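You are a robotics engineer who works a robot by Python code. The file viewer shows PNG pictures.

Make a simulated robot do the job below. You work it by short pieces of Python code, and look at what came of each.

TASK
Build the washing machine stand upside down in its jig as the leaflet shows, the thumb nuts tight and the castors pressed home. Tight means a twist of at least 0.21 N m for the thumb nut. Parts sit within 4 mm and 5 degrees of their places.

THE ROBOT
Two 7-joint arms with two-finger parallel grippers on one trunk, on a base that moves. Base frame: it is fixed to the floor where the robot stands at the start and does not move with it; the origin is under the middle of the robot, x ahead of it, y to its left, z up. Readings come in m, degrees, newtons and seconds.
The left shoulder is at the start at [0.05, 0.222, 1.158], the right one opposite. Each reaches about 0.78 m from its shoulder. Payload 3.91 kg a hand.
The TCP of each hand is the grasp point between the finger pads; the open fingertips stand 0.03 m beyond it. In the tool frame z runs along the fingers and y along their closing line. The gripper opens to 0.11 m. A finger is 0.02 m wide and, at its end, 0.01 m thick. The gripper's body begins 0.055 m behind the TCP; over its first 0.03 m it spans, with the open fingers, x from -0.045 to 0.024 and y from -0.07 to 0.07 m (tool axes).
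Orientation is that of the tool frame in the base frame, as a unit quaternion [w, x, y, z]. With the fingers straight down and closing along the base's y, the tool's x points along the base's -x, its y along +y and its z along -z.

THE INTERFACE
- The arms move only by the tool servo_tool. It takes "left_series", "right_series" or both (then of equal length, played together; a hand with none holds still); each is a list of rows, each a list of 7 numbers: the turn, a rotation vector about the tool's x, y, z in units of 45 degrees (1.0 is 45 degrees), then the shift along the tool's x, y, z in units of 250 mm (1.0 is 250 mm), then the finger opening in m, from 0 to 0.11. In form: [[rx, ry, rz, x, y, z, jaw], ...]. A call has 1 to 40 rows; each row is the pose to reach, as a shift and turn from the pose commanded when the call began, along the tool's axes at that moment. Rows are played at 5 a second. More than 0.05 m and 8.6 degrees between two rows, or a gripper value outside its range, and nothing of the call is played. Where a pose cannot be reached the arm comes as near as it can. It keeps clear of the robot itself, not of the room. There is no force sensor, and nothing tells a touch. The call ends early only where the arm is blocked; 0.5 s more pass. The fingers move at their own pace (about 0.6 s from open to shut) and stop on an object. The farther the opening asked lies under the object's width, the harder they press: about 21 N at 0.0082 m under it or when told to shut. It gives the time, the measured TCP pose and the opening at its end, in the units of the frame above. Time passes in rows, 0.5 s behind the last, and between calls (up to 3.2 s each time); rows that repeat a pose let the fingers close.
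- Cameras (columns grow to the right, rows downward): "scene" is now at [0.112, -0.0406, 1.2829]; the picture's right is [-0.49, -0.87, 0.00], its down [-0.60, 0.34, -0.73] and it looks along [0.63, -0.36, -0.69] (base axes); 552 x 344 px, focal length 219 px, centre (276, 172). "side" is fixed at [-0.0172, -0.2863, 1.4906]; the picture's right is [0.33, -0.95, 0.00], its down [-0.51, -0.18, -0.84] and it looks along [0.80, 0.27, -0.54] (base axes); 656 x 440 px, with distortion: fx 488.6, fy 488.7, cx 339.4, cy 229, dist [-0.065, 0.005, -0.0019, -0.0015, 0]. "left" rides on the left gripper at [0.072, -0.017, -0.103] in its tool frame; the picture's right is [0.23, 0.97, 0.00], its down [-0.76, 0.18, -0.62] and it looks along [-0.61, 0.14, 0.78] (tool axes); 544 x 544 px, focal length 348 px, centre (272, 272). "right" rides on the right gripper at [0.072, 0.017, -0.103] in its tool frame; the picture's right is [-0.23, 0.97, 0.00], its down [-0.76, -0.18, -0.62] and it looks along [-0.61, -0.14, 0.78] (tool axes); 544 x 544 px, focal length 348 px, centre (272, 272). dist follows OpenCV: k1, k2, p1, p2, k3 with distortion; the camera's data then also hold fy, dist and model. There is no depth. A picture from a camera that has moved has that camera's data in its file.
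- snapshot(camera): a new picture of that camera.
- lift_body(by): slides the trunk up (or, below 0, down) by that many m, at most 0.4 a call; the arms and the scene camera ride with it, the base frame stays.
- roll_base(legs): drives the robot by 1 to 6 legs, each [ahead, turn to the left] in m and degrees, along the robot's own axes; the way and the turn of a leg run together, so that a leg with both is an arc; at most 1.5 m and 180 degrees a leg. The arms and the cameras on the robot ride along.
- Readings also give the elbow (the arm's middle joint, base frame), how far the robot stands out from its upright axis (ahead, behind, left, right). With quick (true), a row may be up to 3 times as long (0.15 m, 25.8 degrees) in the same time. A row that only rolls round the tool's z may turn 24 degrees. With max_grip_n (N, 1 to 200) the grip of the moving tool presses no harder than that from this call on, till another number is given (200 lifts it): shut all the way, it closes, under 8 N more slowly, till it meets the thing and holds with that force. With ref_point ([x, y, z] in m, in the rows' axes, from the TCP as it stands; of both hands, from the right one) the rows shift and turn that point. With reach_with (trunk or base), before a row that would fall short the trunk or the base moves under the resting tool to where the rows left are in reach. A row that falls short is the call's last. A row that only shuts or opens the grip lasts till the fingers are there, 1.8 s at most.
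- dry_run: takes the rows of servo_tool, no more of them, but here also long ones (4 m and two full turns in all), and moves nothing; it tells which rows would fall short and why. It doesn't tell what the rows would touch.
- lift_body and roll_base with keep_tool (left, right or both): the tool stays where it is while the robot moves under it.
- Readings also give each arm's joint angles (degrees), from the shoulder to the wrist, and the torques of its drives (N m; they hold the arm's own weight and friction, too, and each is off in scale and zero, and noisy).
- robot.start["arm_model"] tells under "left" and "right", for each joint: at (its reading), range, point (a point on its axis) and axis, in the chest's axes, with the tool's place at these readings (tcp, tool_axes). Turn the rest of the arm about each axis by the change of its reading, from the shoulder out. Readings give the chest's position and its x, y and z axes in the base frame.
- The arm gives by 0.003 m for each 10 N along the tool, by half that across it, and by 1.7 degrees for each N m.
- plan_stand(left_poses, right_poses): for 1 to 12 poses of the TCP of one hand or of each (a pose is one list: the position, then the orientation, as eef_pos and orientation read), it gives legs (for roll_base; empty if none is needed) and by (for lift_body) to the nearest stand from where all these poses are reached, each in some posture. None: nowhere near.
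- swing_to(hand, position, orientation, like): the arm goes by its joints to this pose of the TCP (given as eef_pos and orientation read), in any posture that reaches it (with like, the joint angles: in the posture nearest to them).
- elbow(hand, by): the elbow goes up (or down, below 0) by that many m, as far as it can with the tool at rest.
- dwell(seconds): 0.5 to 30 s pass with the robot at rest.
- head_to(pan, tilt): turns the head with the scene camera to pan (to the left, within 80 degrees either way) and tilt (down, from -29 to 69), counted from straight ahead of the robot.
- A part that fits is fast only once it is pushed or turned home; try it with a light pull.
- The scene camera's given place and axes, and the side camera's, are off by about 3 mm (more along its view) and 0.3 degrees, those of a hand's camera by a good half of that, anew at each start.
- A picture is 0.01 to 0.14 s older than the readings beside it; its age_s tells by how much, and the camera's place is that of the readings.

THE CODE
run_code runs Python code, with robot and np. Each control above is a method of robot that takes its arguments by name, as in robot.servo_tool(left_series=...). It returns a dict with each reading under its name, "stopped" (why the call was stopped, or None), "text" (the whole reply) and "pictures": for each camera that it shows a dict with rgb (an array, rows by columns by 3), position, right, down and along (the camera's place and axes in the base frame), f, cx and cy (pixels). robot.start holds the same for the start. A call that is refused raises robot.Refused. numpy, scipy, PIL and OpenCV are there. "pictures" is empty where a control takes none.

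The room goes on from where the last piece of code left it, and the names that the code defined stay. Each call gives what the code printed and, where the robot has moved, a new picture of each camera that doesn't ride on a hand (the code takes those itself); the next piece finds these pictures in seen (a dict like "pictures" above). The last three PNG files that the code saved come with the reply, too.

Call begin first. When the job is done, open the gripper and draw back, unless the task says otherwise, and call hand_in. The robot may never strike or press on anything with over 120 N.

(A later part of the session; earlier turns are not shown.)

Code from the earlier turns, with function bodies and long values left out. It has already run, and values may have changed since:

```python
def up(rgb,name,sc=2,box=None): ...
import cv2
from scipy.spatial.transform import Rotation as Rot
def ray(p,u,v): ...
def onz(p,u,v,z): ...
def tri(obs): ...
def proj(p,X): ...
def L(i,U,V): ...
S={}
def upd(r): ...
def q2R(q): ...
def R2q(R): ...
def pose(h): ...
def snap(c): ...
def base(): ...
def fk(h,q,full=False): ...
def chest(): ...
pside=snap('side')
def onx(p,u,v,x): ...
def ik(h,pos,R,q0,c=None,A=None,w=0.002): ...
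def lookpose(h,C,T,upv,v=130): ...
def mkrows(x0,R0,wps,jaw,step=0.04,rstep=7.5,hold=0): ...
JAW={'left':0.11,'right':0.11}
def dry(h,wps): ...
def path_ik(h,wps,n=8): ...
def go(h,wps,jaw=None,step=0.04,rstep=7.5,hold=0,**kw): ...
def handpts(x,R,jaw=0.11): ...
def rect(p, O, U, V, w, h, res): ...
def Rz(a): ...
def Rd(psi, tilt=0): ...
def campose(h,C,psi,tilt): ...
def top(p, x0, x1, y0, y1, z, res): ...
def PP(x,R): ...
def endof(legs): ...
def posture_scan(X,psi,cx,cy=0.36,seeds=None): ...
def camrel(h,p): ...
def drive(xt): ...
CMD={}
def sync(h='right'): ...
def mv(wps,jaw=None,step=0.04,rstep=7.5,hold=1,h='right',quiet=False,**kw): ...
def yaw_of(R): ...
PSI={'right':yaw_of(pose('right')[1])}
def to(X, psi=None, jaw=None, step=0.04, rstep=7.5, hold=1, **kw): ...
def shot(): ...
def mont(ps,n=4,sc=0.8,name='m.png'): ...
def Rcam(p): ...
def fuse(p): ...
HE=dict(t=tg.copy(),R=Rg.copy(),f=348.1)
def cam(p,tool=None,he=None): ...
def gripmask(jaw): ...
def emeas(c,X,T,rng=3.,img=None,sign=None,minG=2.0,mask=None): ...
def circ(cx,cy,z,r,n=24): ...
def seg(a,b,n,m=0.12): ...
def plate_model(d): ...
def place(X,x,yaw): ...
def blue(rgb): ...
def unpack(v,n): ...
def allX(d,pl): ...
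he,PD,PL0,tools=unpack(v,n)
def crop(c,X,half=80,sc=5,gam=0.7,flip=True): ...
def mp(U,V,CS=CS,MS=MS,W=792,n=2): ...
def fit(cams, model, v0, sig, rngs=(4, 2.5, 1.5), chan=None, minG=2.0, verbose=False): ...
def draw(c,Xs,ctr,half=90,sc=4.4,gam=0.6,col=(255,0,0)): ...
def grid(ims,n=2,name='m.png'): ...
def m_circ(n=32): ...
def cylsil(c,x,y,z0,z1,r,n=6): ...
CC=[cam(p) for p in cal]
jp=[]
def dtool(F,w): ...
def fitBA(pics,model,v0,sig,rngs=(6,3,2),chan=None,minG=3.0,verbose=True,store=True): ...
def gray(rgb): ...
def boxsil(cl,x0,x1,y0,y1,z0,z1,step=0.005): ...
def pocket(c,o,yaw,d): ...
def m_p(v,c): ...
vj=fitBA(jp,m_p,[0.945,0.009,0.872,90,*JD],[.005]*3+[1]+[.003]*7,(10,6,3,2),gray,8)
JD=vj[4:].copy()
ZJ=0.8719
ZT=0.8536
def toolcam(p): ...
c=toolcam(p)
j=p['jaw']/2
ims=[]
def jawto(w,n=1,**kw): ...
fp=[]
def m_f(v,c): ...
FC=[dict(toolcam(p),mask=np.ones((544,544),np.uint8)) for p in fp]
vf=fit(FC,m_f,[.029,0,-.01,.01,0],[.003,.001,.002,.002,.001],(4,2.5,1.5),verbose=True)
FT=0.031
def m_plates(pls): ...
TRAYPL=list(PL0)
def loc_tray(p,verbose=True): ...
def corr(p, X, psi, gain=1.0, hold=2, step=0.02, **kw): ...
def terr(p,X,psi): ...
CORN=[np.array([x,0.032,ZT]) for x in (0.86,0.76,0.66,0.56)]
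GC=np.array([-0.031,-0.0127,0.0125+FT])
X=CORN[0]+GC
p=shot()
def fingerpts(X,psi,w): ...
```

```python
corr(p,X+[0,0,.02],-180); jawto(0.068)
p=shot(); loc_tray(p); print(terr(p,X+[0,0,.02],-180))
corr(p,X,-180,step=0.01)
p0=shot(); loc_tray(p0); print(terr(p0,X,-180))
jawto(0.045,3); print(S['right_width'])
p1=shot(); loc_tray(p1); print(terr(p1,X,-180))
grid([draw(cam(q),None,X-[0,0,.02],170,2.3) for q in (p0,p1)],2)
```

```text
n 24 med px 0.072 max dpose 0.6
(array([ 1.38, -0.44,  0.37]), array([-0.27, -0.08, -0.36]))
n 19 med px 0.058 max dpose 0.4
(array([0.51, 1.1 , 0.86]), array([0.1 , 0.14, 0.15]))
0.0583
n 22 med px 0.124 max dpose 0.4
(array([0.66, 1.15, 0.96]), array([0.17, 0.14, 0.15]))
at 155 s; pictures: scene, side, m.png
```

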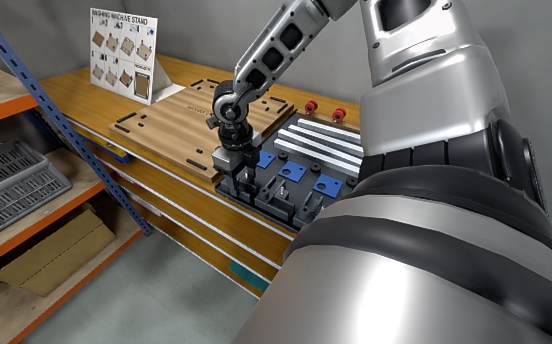

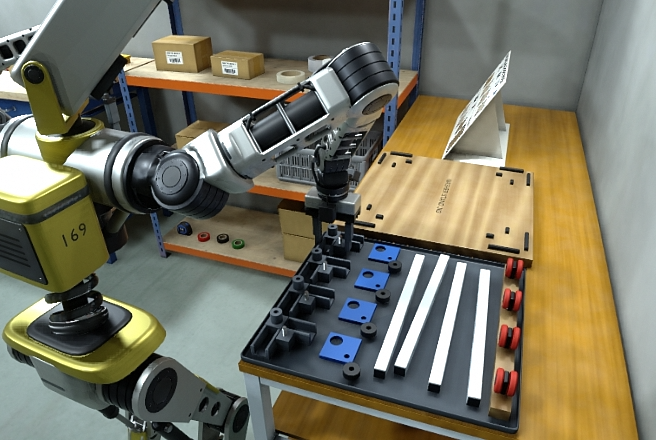

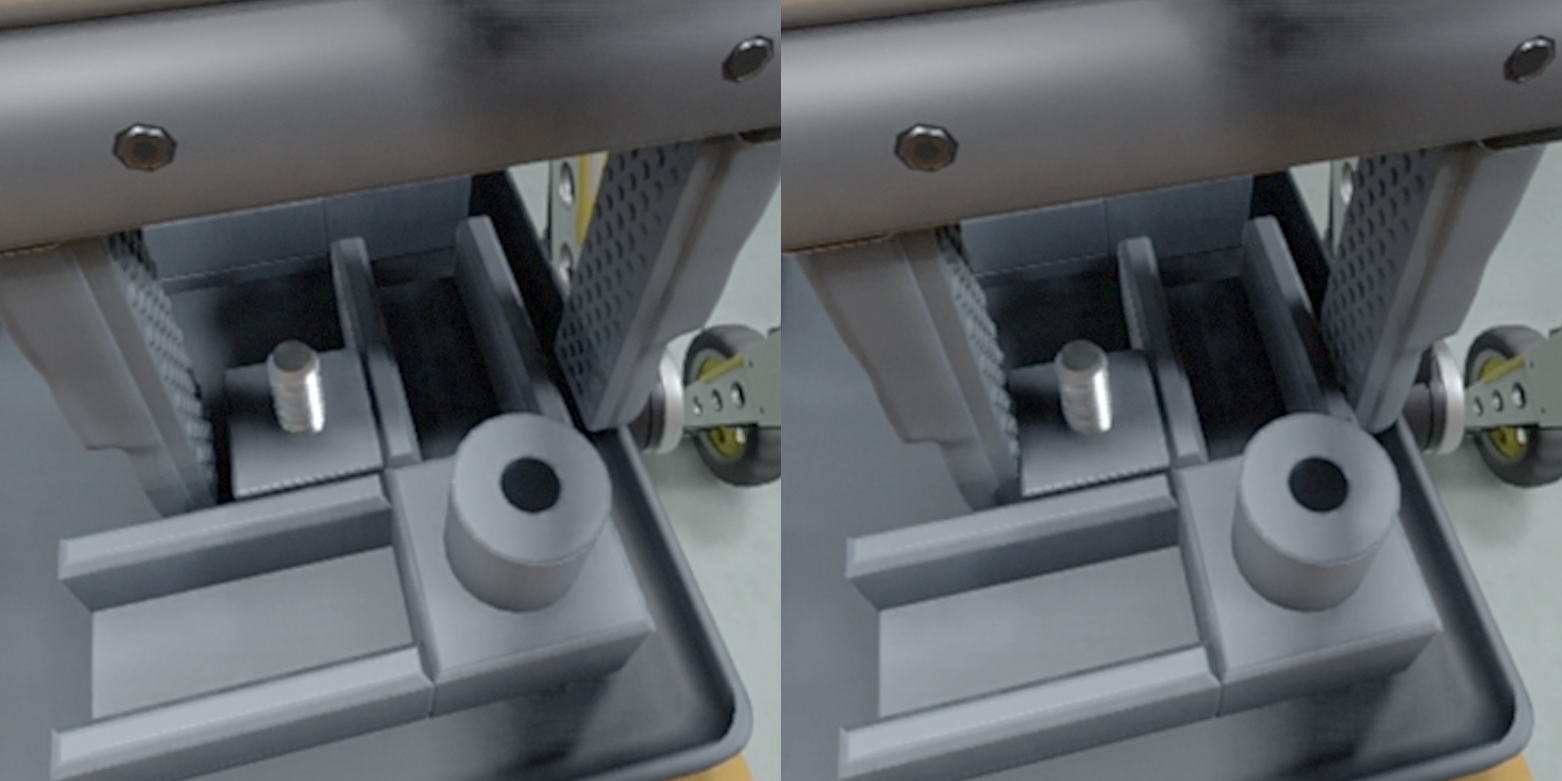

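```python
HB=0.0448
def corner_pts(cl):
    X1,T1,_=circ(0,0,HB,.00405,16); X2,T2,_=circ(0,0,HB,.011,32)
    X3,T3=cylsil(dict(position=cl),-.029,-.029,.032,.041,.004,5)
    X4,T4=cylsil(dict(position=cl),0,0,.027,.043,.011,5)
    return np.vstack([X1,X2,X3,X4]),np.vstack([T1,T2,T3,T4])
def m_corner(R0=np.eye(3)):
    def f(v,c):
        R=R0@Rz(v[3]); X,T=corner_pts(R.T@(c['position']-v[:3]))
        return X@R.T+v[:3],T@R.T,np.ones(len(X),bool),None
    return f
def inhand_corner(p,psi_rel):
    # psi_rel: tool yaw minus part yaw
    R0=Rd(psi_rel).T; c=toolcam(p)
    v=fit([c],m_corner(R0),[*(R0@-GC),0],[.002,.001,.0006,.3],(7,4,2),verbose=True)
    return v[:3],R0@Rz(v[3]),v
print(inhand_corner(p1,-180)[2], Rd(-180).T@-GC)
mv((CMD['right'][0]+[0,0,.08],CMD['right'][1]),step=0.02)
p=shot(); hx,hR,v_=inhand_corner(p,-180); print(v_,S['right_width'])
POCK={'NR':(np.array([0.9487,0.0102,ZJ]),90.),'NL':(np.array([1.3287,0.0102,ZJ]),0.),'FL':(np.array([1.3287,-0.3698,ZJ]),-90.),'FR':(np.array([0.9487,-0.3698,ZJ]),180.)}
CB=[(-.07,.0167,-.0167,.0167,0,.024),(-.0167,.0167,-.07,.0167,0,.024),(-.042,0,-.042,0,0,.024),(-.011,.011,-.011,.011,0,.045),(-.033,-.025,-.033,-.025,0,.044)]
def heldmask(p,boxes,hx,hR,mg=4):
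    c=toolcam(p); m=gripmask(p['jaw']); o=np.ones_like(m)
    for b in boxes:
        X=np.array([[x,y,z] for x in b[:2] for y in b[2:4] for z in b[4:]])@hR.T+hx
        X=X[(X-c['position'])@c['along']>0.01]
        cv2.fillConvexPoly(o,cv2.convexHull(proj(c,X).astype(np.int32)),0)
    return m&cv2.erode(o,np.ones((2*mg+1,2*mg+1),np.uint8))
def loc_pocket(p,name,rngs=(6,3,2)):
    o,yw=POCK[name]; fitBA([p],lambda v,c:pocket(c,o,yw,JD),[],[],rngs,gray,8); return p['tool']
def tooltarget(o,psi,hx): return np.array(o)-Rd(psi)@hx
XT=tooltarget(POCK['NR'][0],-90,hx); print(XT)
to(XT+[0,0,.06],-90); to(XT+[0,0,.025],-90,hold=2)
for i in range(4):
    p=shot(); p['mask']=heldmask(p,CB,hx,hR); loc_pocket(p,'NR'); print(S['time'],terr(p,XT+[0,0,.025],-90))
    upd(robot.dwell(seconds=0.7))
grid([draw(cam(p),pocket(cam(p),*POCK['NR'],JD)[0],XT-[0,0,.02],170,3)],1)
```

```text
n 60 med px 0.216
[ 0.031  -0.0124  0.044  -0.3845] [ 0.031  -0.0127  0.0435]
n 63 med px 0.192
[ 0.031  -0.0124  0.0441 -0.4332] 0.0583
[ 0.9611 -0.0208  0.916 ]
n 16 med px 0.039 max dpose 1.2
160.1 (array([ 0.  , -0.73, -1.15]), array([-0.16,  0.19, -0.19]))
n 16 med px 0.049 max dpose 1.1
160.8 (array([-0.09, -0.5 , -0.91]), array([-0.17,  0.18, -0.18]))
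n 16 med px 0.043 max dpose 1.2
161.5 (array([-0.08, -0.51, -0.88]), array([-0.17,  0.18, -0.18]))
n 16 med px 0.05 max dpose 1.1
162.2 (array([-0.11, -0.53, -0.9 ]), array([-0.17,  0.18, -0.18]))
at 163 s; pictures: scene, side, m.png
```

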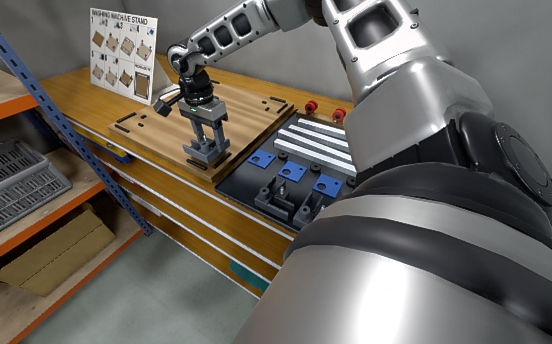

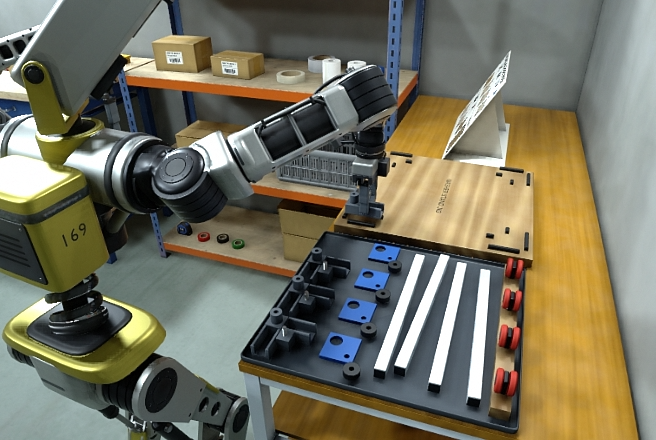

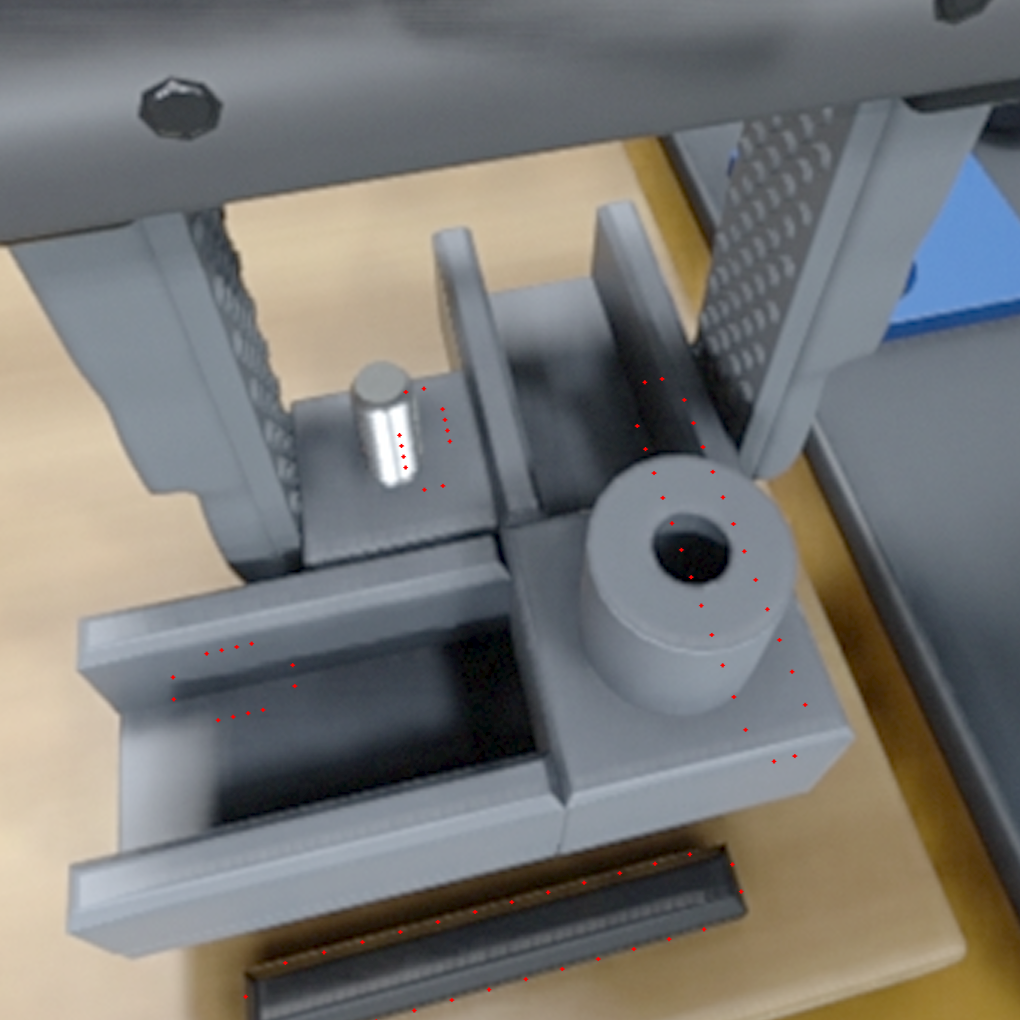

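```python
def lp_(name):
    p=shot(); p['mask']=heldmask(p,CB,hx,hR); loc_pocket(p,name); return p
corr(p,XT+[0,0,.011],-90,step=0.01); p=lp_('NR'); print(terr(p,XT+[0,0,.011],-90))
e=terr(p,XT+[0,0,.011],-90)[0]
assert np.abs(e[:2]).max()<1.6
corr(p,XT+[0,0,-.0005],-90,step=0.004); p=lp_('NR'); print(terr(p,XT,-90),S['right_joint torques'])
print(inhand_corner(p,-180)[2])
grid([draw(cam(p),pocket(cam(p),*POCK['NR'],JD)[0],XT-[0,0,.02],170,3)],1)
```

```text
n 16 med px 0.045 max dpose 0.7
(array([-0.5 , -0.04,  0.1 ]), array([ 0.09, -0.31,  0.33]))
n 19 med px 0.046 max dpose 0.7
(array([-0.25, -0.27,  1.49]), array([-0.05,  0.07, -0.08])) [11.09, 3.28, 3.21, -2.42, -0.07, 0.28, 0.04]
n 64 med px 0.234
[ 0.0311 -0.0123  0.0441 -0.17  ]
at 165 s; pictures: scene, side, m.png
```

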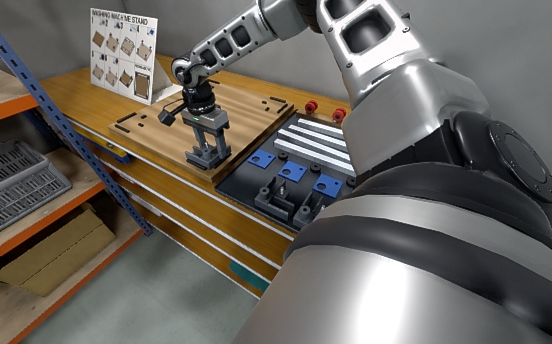

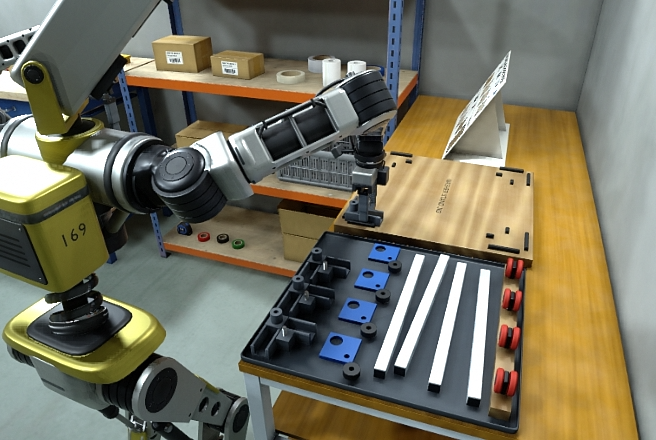

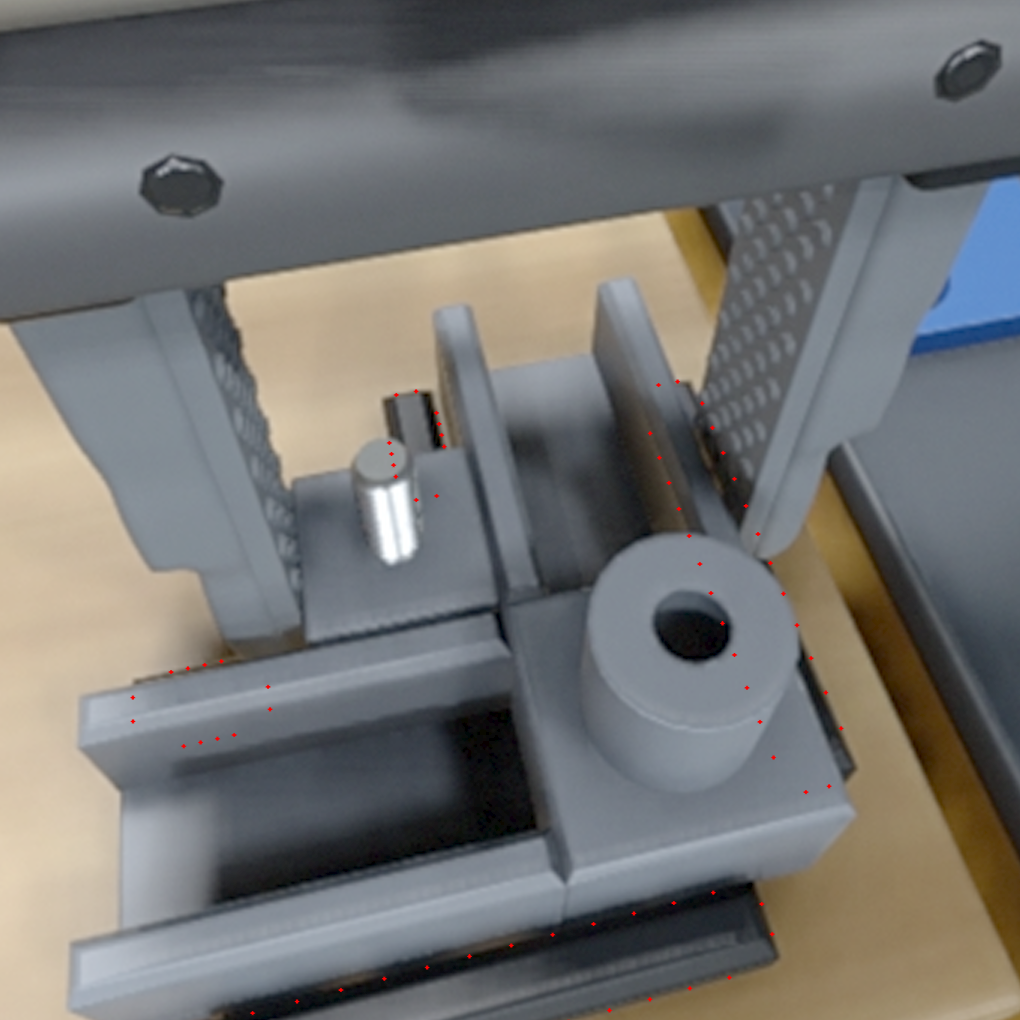

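```python
def rel(d,step=0.004,hold=1,**kw): return mv((CMD['right'][0]+np.array(d),CMD['right'][1]),step=step,hold=hold,**kw)
for i in range(2):
    rel([0,0,-.0012]); p=lp_('NR'); print(terr(p,XT,-90),S['right_joint torques'])
jawto(0.070,2); rel([0,0,.06],step=0.015)
p=shot(); 
def seat_corner(p,name,show=True):
    o,yw=POCK[name]
    def m(v,c):
        X,T,vis,sg=pocket(c,o,yw,JD); R=Rz(yw+v[3]); oo=o+v[:3]
        # hide stop samples behind the corner
        Xl=(X-oo)@R; cl=R.T@(c['position']-oo); vis=vis&~occl(Xl,cl,CB,0.0015)
        X2,T2=corner_pts(cl); 
        return np.vstack([X,X2@R.T+oo]),np.vstack([T,T2@R.T]),np.r_[vis,np.ones(len(X2),bool)],None
    v=fitBA([p],m,[0,0,0,0],[.002,.002,.0003,1],(5,3,2),None,2)
    return v,m
def occl(X,cl,boxes,mg=0.0):
    d=cl-X; o=np.zeros(len(X),bool); d=np.where(np.abs(d)<1e-9,1e-9,d)
    for b in boxes:
        lo=np.array(b[0::2])-mg; hi=np.array(b[1::2])+mg
        t0=(lo-X)/d; t1=(hi-X)/d
        tn=np.minimum(t0,t1).max(1); tf=np.maximum(t0,t1).min(1)
        o|=(tn<tf)&(tf>0.002)&(tn<1)
    return o
v_,m=seat_corner(p,'NR'); print(v_)
X_,_,vis,_=m(v_,cam(p)); grid([draw(cam(p),X_[vis],XT-[0,0,.03],130,4)],1)
```

```text
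n 19 med px 0.052 max dpose 0.7
(array([-0.24, -0.28,  1.49]), array([-0.04,  0.08, -0.07])) [9.59, 3.39, 3.02, -2.29, -0.08, 0.15, 0.05]
n 19 med px 0.05 max dpose 0.7
(array([-0.24, -0.21,  1.54]), array([-0.12,  0.09, -0.08])) [8.94, 3.29, 2.91, -1.98, -0.08, -0.02, 0.06]
n 112 med px 0.148 max dpose 1.2
[-0.0005 -0.0006  0.0002  0.1006]
at 168 s; pictures: scene, side, m.png
```

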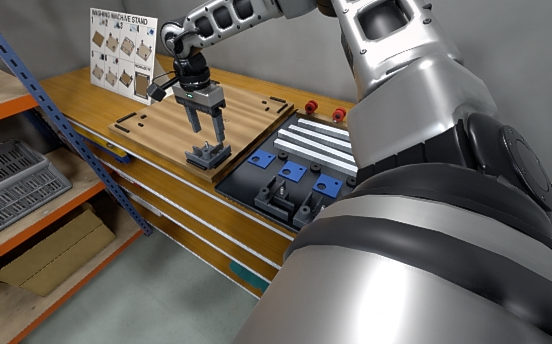

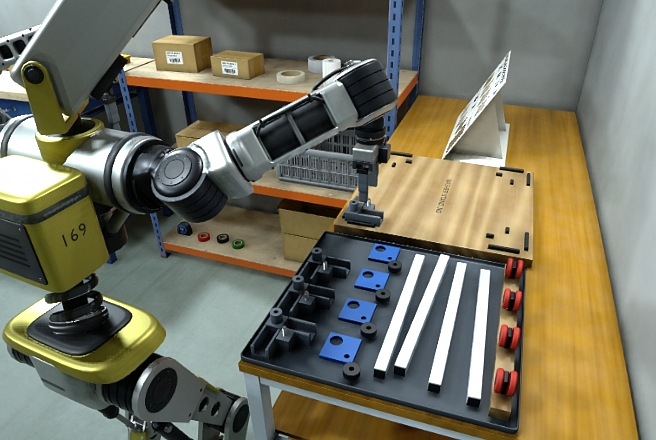

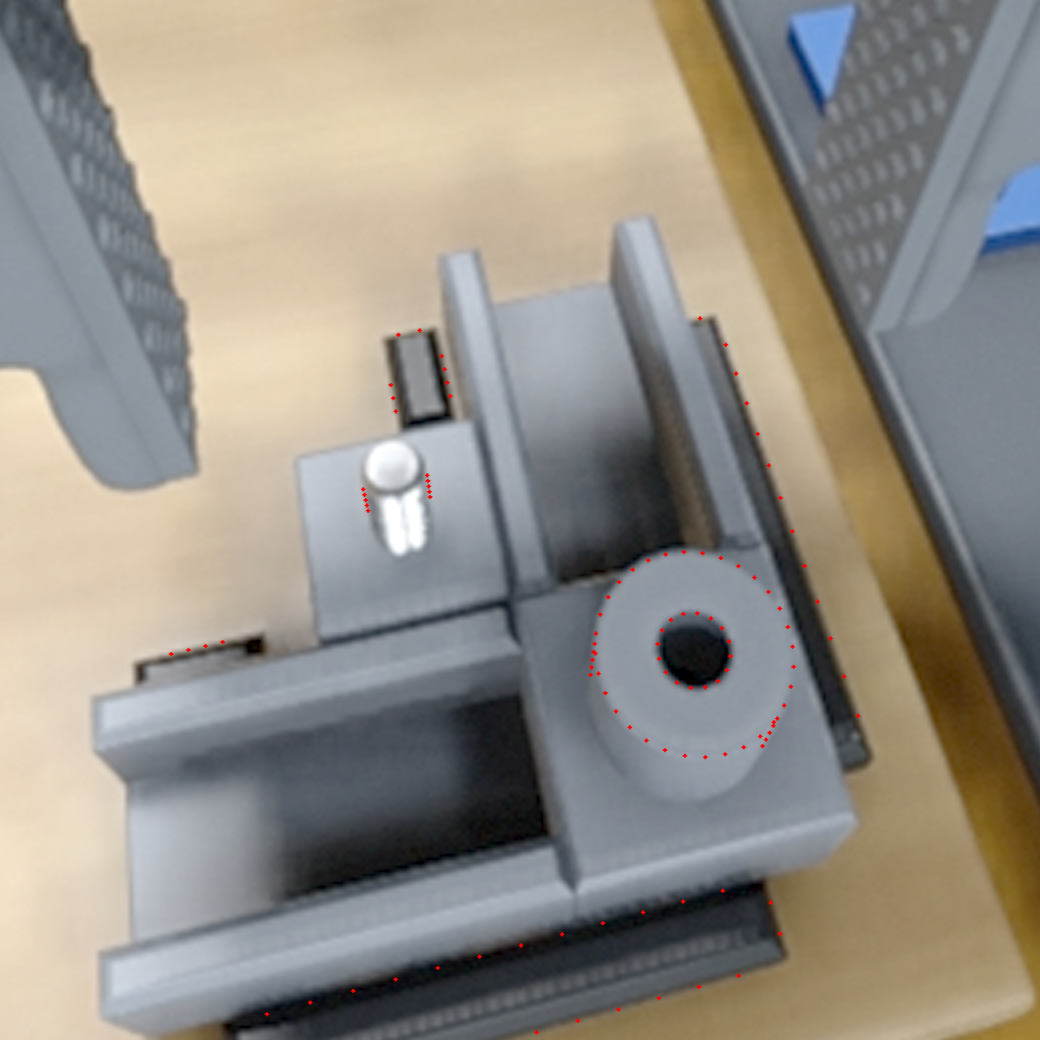

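```python
def goto_base(xt):
    drive(xt); sync()
    y=yaw_of(CMD['right'][1]); PSI['right']=y+360*round((PSI['right']-y)/360)
def state(): print('q',S['right_joint angles'],'elbow',np.round(S['right_elbow'],2))
def gripc(psi): return np.array([-0.031,-0.0127,0.0125+FT]) if psi==-180 else np.array([-0.0127,-0.031,0.0125+FT])
def inhand_corner(p,psi_rel):
    R0=Rd(psi_rel).T; c=toolcam(p)
    v=fit([c],m_corner(R0),[*(R0@-gripc(psi_rel)),0],[.002,.001,.0006,.3],(7,4,2),verbose=True)
    return v[:3],R0@Rz(v[3]),v
def loc_piece(p,o,yw=0):
    fitBA([p],lambda v,c:m_corner(Rz(yw))(np.r_[o,0],c),[],[],(6,3,2),None,2); return p['tool']
def pick_corner(i,psi):
    global hx,hR
    X=CORN[i]+gripc(psi)
    to(X+[0,0,0.10],psi,jaw=0.069); to(X+[0,0,0.03],psi,hold=3); state()
    p=shot(); loc_piece(p,CORN[i]); e=terr(p,X+[0,0,.03],psi); print(e); assert np.abs(e[0]).max()<5 and fitBA.last[2]<0.45
    corr(p,X+[0,0,.014],psi,step=.01)
    p=shot(); loc_piece(p,CORN[i]); e=terr(p,X+[0,0,.014],psi); print(e); assert np.abs(e[0][:2]).max()<2.5
    corr(p,X,psi,step=0.007)
    jawto(0.045,3); print('width',S['right_width']); assert 0.056<S['right_width']<0.061
    rel([0,0,.09],step=.02)
    p=shot(); hx,hR,v=inhand_corner(p,psi); print('in hand',v)
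    return p
rel([0,0,.04],step=.03)
goto_base(0.42)
p=pick_corner(1,-90)
c=toolcam(p); grid([draw(c,corner_pts(hR.T@(c['position']-hx))[0]@hR.T+hx,[0.01,0,.02],170,2.5)],1)
```

```text
base [ 0.4206  0.368  -4.6   ]
q [-36.6, 113.9, 19.3, 119.9, -82.2, 64.2, -54.8] elbow [ 0.52 -0.13  1.24]
n 68 med px 0.343 max dpose 1.8
(array([-0.78, -0.42,  0.21]), array([-0.23,  0.33, -0.1 ]))
n 66 med px 0.3 max dpose 1.0
(array([-0.12,  0.06, -0.25]), array([ 0.05, -0.18, -0.13]))
width 0.0584
n 64 med px 0.193
in hand [0.0306 0.0125 0.0432 0.0735]
at 178 s; pictures: scene, side, m.png
```

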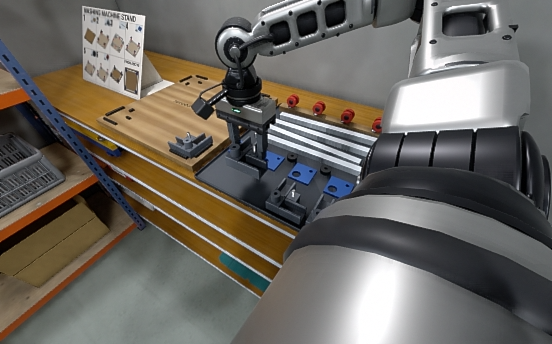

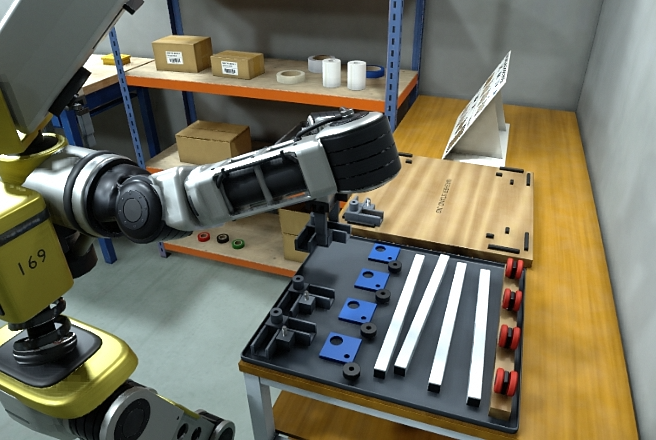

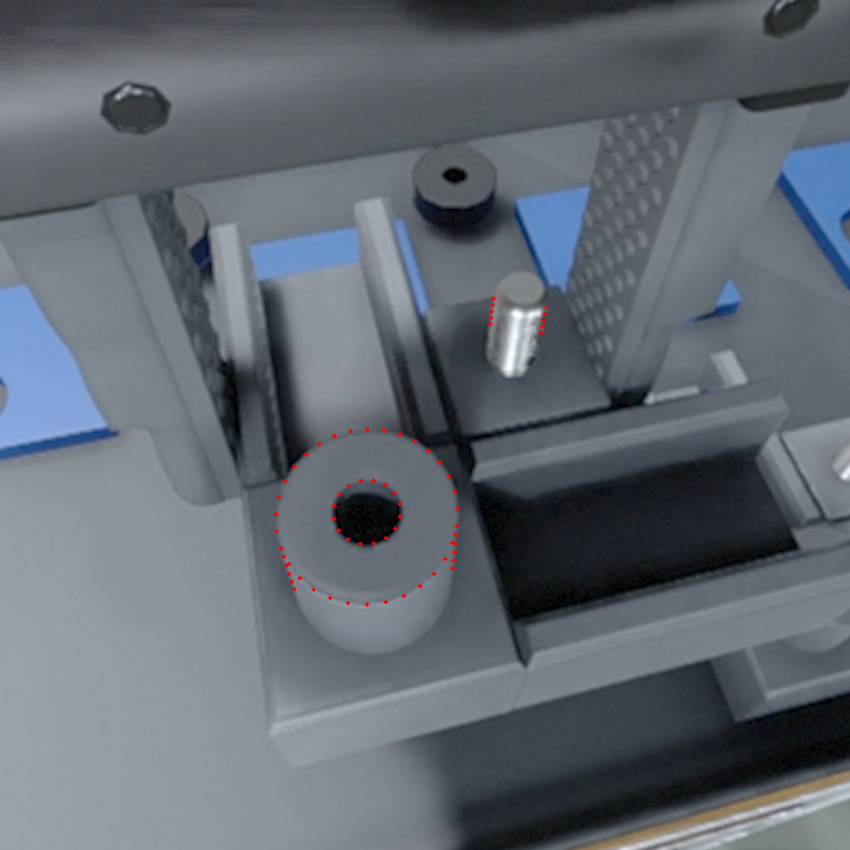

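```python
def carry(xb,psi=None,z=1.03):
    # bring the hand to a travel place, then drive
    b=base(); x=CMD['right'][0]
    if x[2]<z-0.005: rel([0,0,z-x[2]],step=.03,hold=0)
    to([b[0]+0.27,-0.15,z],psi,hold=0)
    goto_base(xb)
def hover_corner(name,psi):
    XT=tooltarget(POCK[name][0],psi,hx)
    to(XT+[0,0,.11],psi); state()
    to(XT+[0,0,.05],psi,hold=3)
    p=shot(); p['mask']=heldmask(p,CB,hx,hR); 
    o,yw=POCK[name]
    v=fitBA([p],lambda v,c:pocket(c,o+[v[0],v[1],0],yw,JD),[0,0],[.003,.003],(9,5,3,2),gray,8)
    print('pocket offset',v*1000,terr(p,XT+[0,0,.05],psi))
    return p,v
carry(0.76,-180)
p,v_=hover_corner('FR',-270)
grid([draw(cam(p),pocket(cam(p),POCK['FR'][0]+[*v_,0],POCK['FR'][1],JD)[0],POCK['FR'][0]+[.02,.02,0],170,3)],1)
```

```text
base [0.7529 0.3718 0.6   ]
q [-42.5, 76.0, 75.9, 63.9, -115.2, 113.6, 46.8] elbow [ 0.78 -0.14  1.11]
n 23 med px 0.036 max dpose 0.5
pocket offset [0.1076 0.6968] (array([ 2.17, -0.1 , -0.2 ]), array([0.3 , 0.03, 0.21]))
at 188 s; pictures: scene, side, m.png
```

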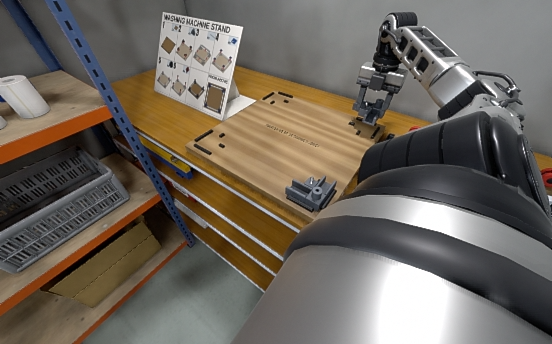

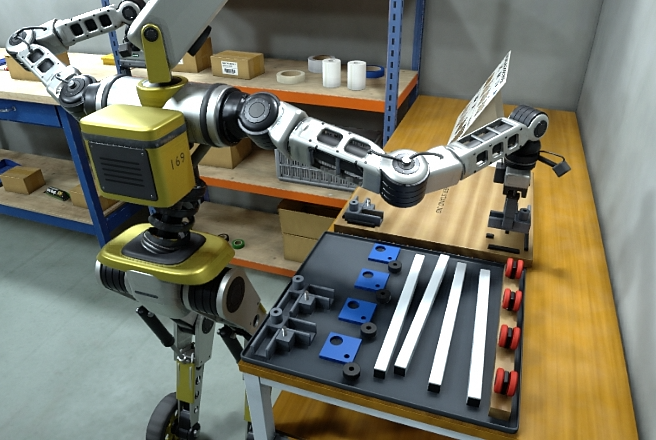

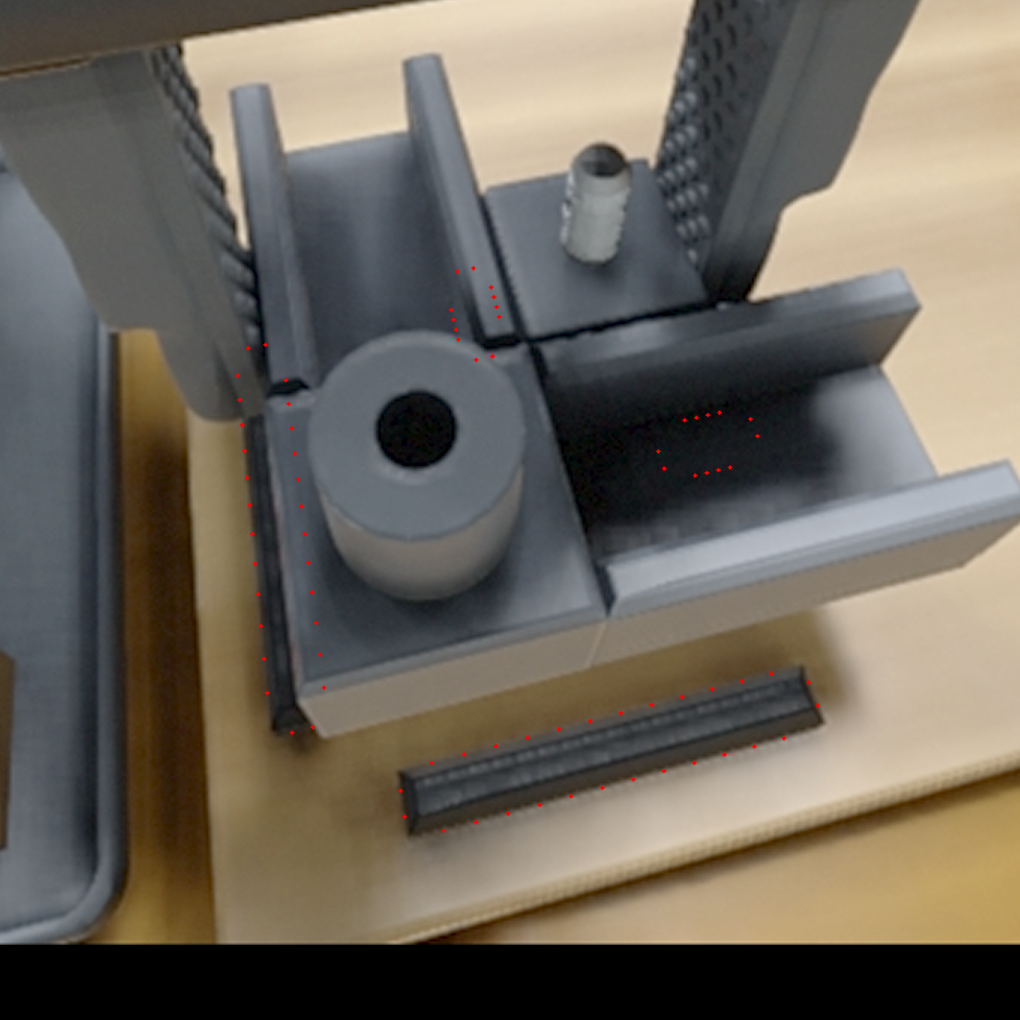

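```python
def lower_corner(name,psi):
    XT=tooltarget(POCK[name][0],psi,hx)
    p=lp_(name)
    for h_ in (0.025,0.012):
        corr(p,XT+[0,0,h_],psi,step=0.01); p=lp_(name); e=terr(p,XT+[0,0,h_],psi); print(h_,e)
    assert np.abs(e[0][:2]).max()<1.8 and fitBA.last[1]>8
    corr(p,XT+[0,0,-.0008],psi,step=0.004); p=lp_(name); e=terr(p,XT,psi); print('down',e)
    assert e[0][2]<3
    jawto(0.070,2); rel([0,0,.06],step=0.015)
    p=shot(); v_,m=seat_corner(p,name); print('seat',v_)
    X_,_,vis,_=m(v_,cam(p)); grid([draw(cam(p),X_[vis],XT-[0,0,.03],130,3)],1); state()
lower_corner('FR',-270)
```

```text
n 23 med px 0.05 max dpose 1.3
n 18 med px 0.048 max dpose 0.4
0.025 (array([-1.7 ,  0.71, -0.72]), array([-0.18, -0.24,  0.24]))
n 14 med px 0.053 max dpose 0.6
0.012 (array([-0.17, -0.08, -0.44]), array([-0.11, -0.26, -0.31]))
n 17 med px 0.06 max dpose 1.6
down (array([0.75, 0.69, 1.32]), array([ 0.11,  0.21, -0.27]))
n 120 med px 0.18 max dpose 0.8
seat [ 0.0006  0.0012 -0.0001  0.0005]
q [-43.9, 71.8, 69.4, 66.5, -112.4, 106.0, 48.2] elbow [ 0.77 -0.14  1.09]
at 194 s; pictures: scene, side, m.png
```

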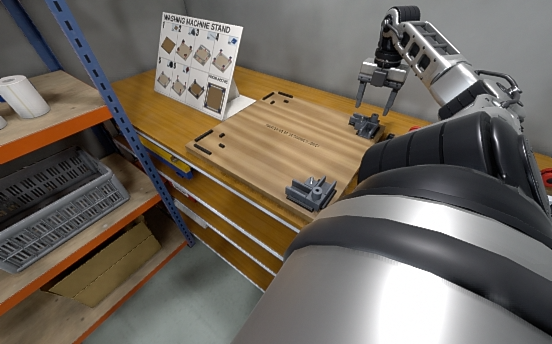

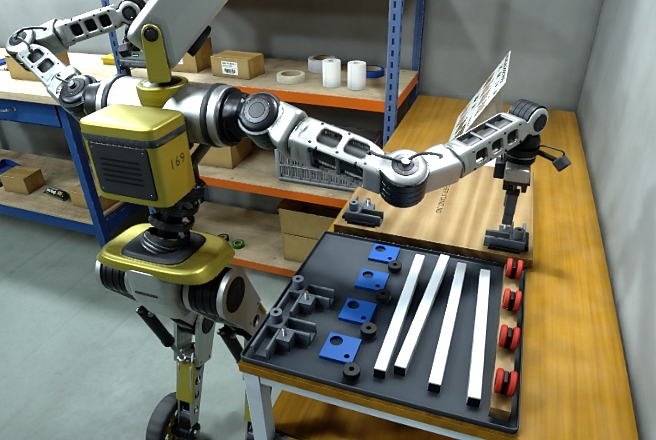

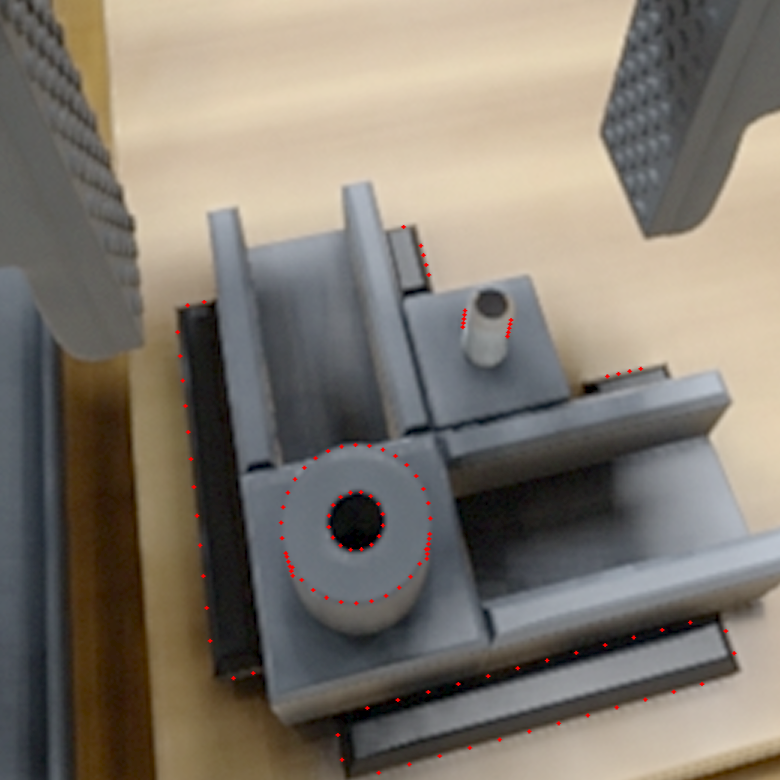

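```python
o_,yw_=POCK['FR']
def m_fix(name,v):
    o,yw=POCK[name]
    def m(_,c):
        X,T,vis,sg=pocket(c,o,yw,JD); R=Rz(yw+v[3]); oo=o+v[:3]
        Xl=(X-oo)@R; cl=R.T@(c['position']-oo); vis=vis&~occl(Xl,cl,CB,0.0015)
        X2,T2=corner_pts(cl)
        return np.vstack([X,X2@R.T+oo]),np.vstack([T,T2@R.T]),np.r_[vis,np.ones(len(X2),bool)],None
    return m
mm_=m_fix('FR',np.array([.0006,.0012,0,0]))
ref=np.array([.9487,-.3698,.9167])
def meas():
    p=shot(); fitBA([p],mm_,[],[],(5,3,2),None,2,False); x,R=p['tool']; xc,Rc=p['cmd']
    # error of a tool-fixed point at the boss's place
    l=Rc.T@(ref-xc)
    return (x+R@l-ref)*1000,np.degrees(Rot.from_matrix(R@Rc.T).as_rotvec()),(p['eef'][0]-xc)*1000
print('start',*[a.round(2) for a in meas()])
for d in [[0,0,0],[0,0,0],[.3,0,0],[.3,0,0],[.3,0,0],[-.3,0,0],[-.3,0,0],[0,.5,0],[0,.5,0],[0,-1,0],[0,0,-1],[0,0,-1],[0,0,-1],[0,0,-3],[0,0,-3],[0,0,-3],[0,0,12],[0,0,-12],[0,0,12],[0,0,-12],[0,0,12]]:
    rel(np.array(d)*1e-3,hold=2); print(d,*[a.round(2) for a in meas()])
```

```text
start [0.74 1.04 0.73] [-0.01 -0.45  0.36] [-0.61  1.85 -0.12]
[0, 0, 0] [0.59 1.09 0.4 ] [ 0.01 -0.38  0.36] [-0.81  1.85 -0.52]
[0, 0, 0] [0.56 1.09 0.36] [ 0.01 -0.38  0.36] [-0.81  1.85 -0.52]
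[0.3, 0, 0] [0.3  1.08 0.41] [ 0.   -0.38  0.37] [-1.11  1.85 -0.52]
[0.3, 0, 0] [ 0.55  0.27 -0.53] [ 0.01 -0.38  0.33] [-0.31 -0.05 -1.12]
[0.3, 0, 0] [ 0.24  0.26 -0.58] [ 0.02 -0.39  0.32] [-0.61 -0.05 -1.12]
[-0.3, 0, 0] [ 0.5   0.26 -0.63] [ 0.02 -0.38  0.32] [-0.41 -0.05 -1.22]
[-0.3, 0, 0] [ 0.81  0.26 -0.58] [ 0.02 -0.38  0.32] [-0.11 -0.05 -1.22]
[0, 0.5, 0] [ 0.8  -0.24 -0.58] [ 0.02 -0.38  0.31] [-0.11 -0.55 -1.12]
[0, 0.5, 0] [ 0.81 -0.73 -0.6 ] [ 0.02 -0.39  0.31] [-0.11 -1.05 -1.12]
[0, -1, 0] [ 0.83  0.26 -0.58] [ 0.02 -0.38  0.32] [-0.11 -0.05 -1.12]
[0, 0, -1] [0.8  0.27 0.42] [ 0.02 -0.38  0.33] [-0.11 -0.05 -0.12]
[0, 0, -1] [ 0.82  0.33 -0.67] [-0.01 -0.38  0.35] [-0.91  0.75 -1.62]
[0, 0, -1] [ 0.85  0.33 -0.7 ] [-0.   -0.37  0.32] [ 0.49  0.35 -1.32]
[0, 0, -3] [ 0.71  0.33 -0.88] [-0.   -0.44  0.31] [-0.71  0.05 -0.92]
[0, 0, -3] [ 0.12 -0.38 -0.34] [ 0.02 -0.34  0.37] [-0.91 -1.15 -1.12]
[0, 0, -3] [ 0.73  0.28 -0.53] [ 0.   -0.4   0.33] [ 0.79  0.05 -0.62]
[0, 0, 12] [ 0.5   0.1  -0.59] [-0.04 -0.39  0.36] [-0.51  0.25 -1.52]
[0, 0, -12] [ 0.36  0.06 -0.06] [ 0.01 -0.39  0.34] [ 0.39  0.95 -0.82]
[0, 0, 12] [ 1.08  0.65 -0.34] [-0.01 -0.43  0.36] [ 0.09  0.65 -1.02]
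[0, 0, -12] [ 0.79  0.6  -0.14] [ 0.01 -0.39  0.33] [ 0.29 -0.35 -0.52]
[0, 0, 12] [ 0.05  0.08 -0.49] [ 0.02 -0.42  0.39] [-0.61  0.05  0.48]
at 211 s; pictures: scene, side
```

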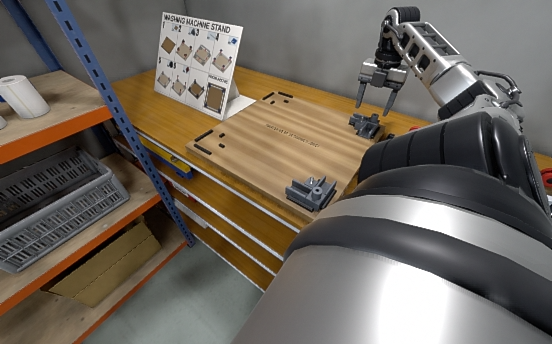

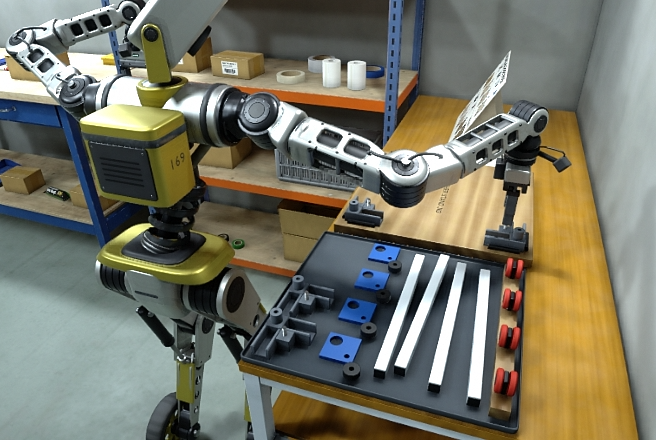

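```python
OFF=dict(x=np.zeros(3),n=0)
def reset_off(): OFF['x']=np.zeros(3); OFF['n']=0
def corr(p,X,psi,hold=3,step=0.02,l=(0,0,FT),gain=None,**kw):
    # running estimate of (true - commanded) at tool point l; then command X
    x,R=p['tool']; xc,Rc=p['cmd']; l=np.array(l)
    e=(x+R@l)-(xc+Rc@l)
    if not p.get('used'):
        OFF['n']+=1; g=gain or max(1/OFF['n'],0.4); OFF['x']=OFF['x']+g*(e-OFF['x']); p['used']=True
    PSI['right']=psi
    return mv((np.array(X)-OFF['x'],Rd(psi)),step=step,hold=hold,**kw)
_to=to
def to(*a,**k):
    reset_off(); return _to(*a,**k)
carry(0.33,-180)
state()
p=pick_corner(2,-180)
carry(1.12,-270)
state()
```

```text
base [0.3351 0.3629 1.2   ]
q [-52.4, 72.0, 75.2, 108.8, -93.8, 113.6, 2.0] elbow [ 0.34 -0.14  1.1 ]
q [-58.6, 86.5, 52.2, 132.6, -95.8, 86.4, 41.0] elbow [ 0.4  -0.16  1.14]
n 65 med px 0.433 max dpose 2.0
(array([-0.06,  0.09,  1.49]), array([ 0.06, -0.28, -0.04]))
n 66 med px 0.362 max dpose 1.9
(array([ 0.22, -0.21, -0.36]), array([ 0.03, -0.25, -0.12]))
width 0.0585
n 63 med px 0.312
in hand [ 0.0313 -0.0127  0.0438  0.0351]
base [ 1.1048  0.3553 -1.9   ]
q [-47.3, 72.4, 72.3, 108.8, -94.2, 115.8, 93.4] elbow [ 1.09 -0.16  1.09]
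at 233 s; pictures: scene, side
```

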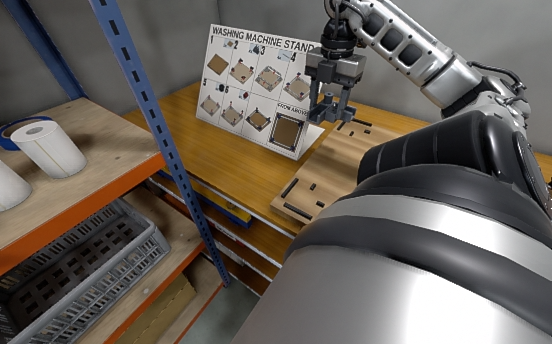

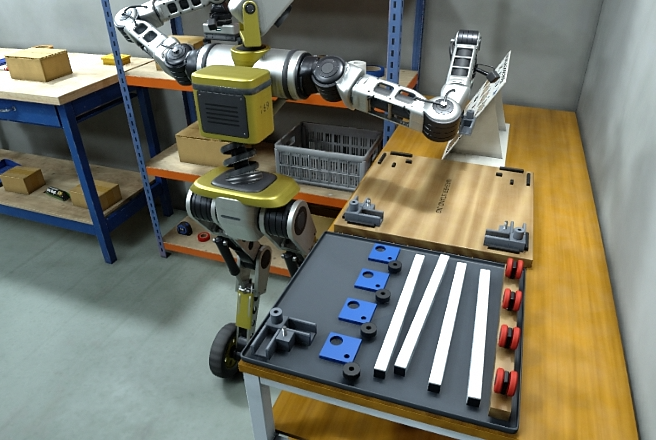

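```python
print(pose('right')[0],yaw_of(pose('right')[1]))
x=CMD['right'][0]
to([1.27,x[1],1.02],-270); state()
ps=snap('side')
a=pside['rgb'][40:180,430:530]; b_=ps['rgb'][40:180,430:530]
up(np.hstack([a,b_]),'m.png',5)
```

```text
[ 1.3514 -0.1718  1.0304] 87.24566174921802
q [-64.6, 57.7, 89.6, 118.9, -92.2, 115.2, 84.6] elbow [ 1.02 -0.13  1.09]
at 235 s; pictures: scene, side, m.png
```

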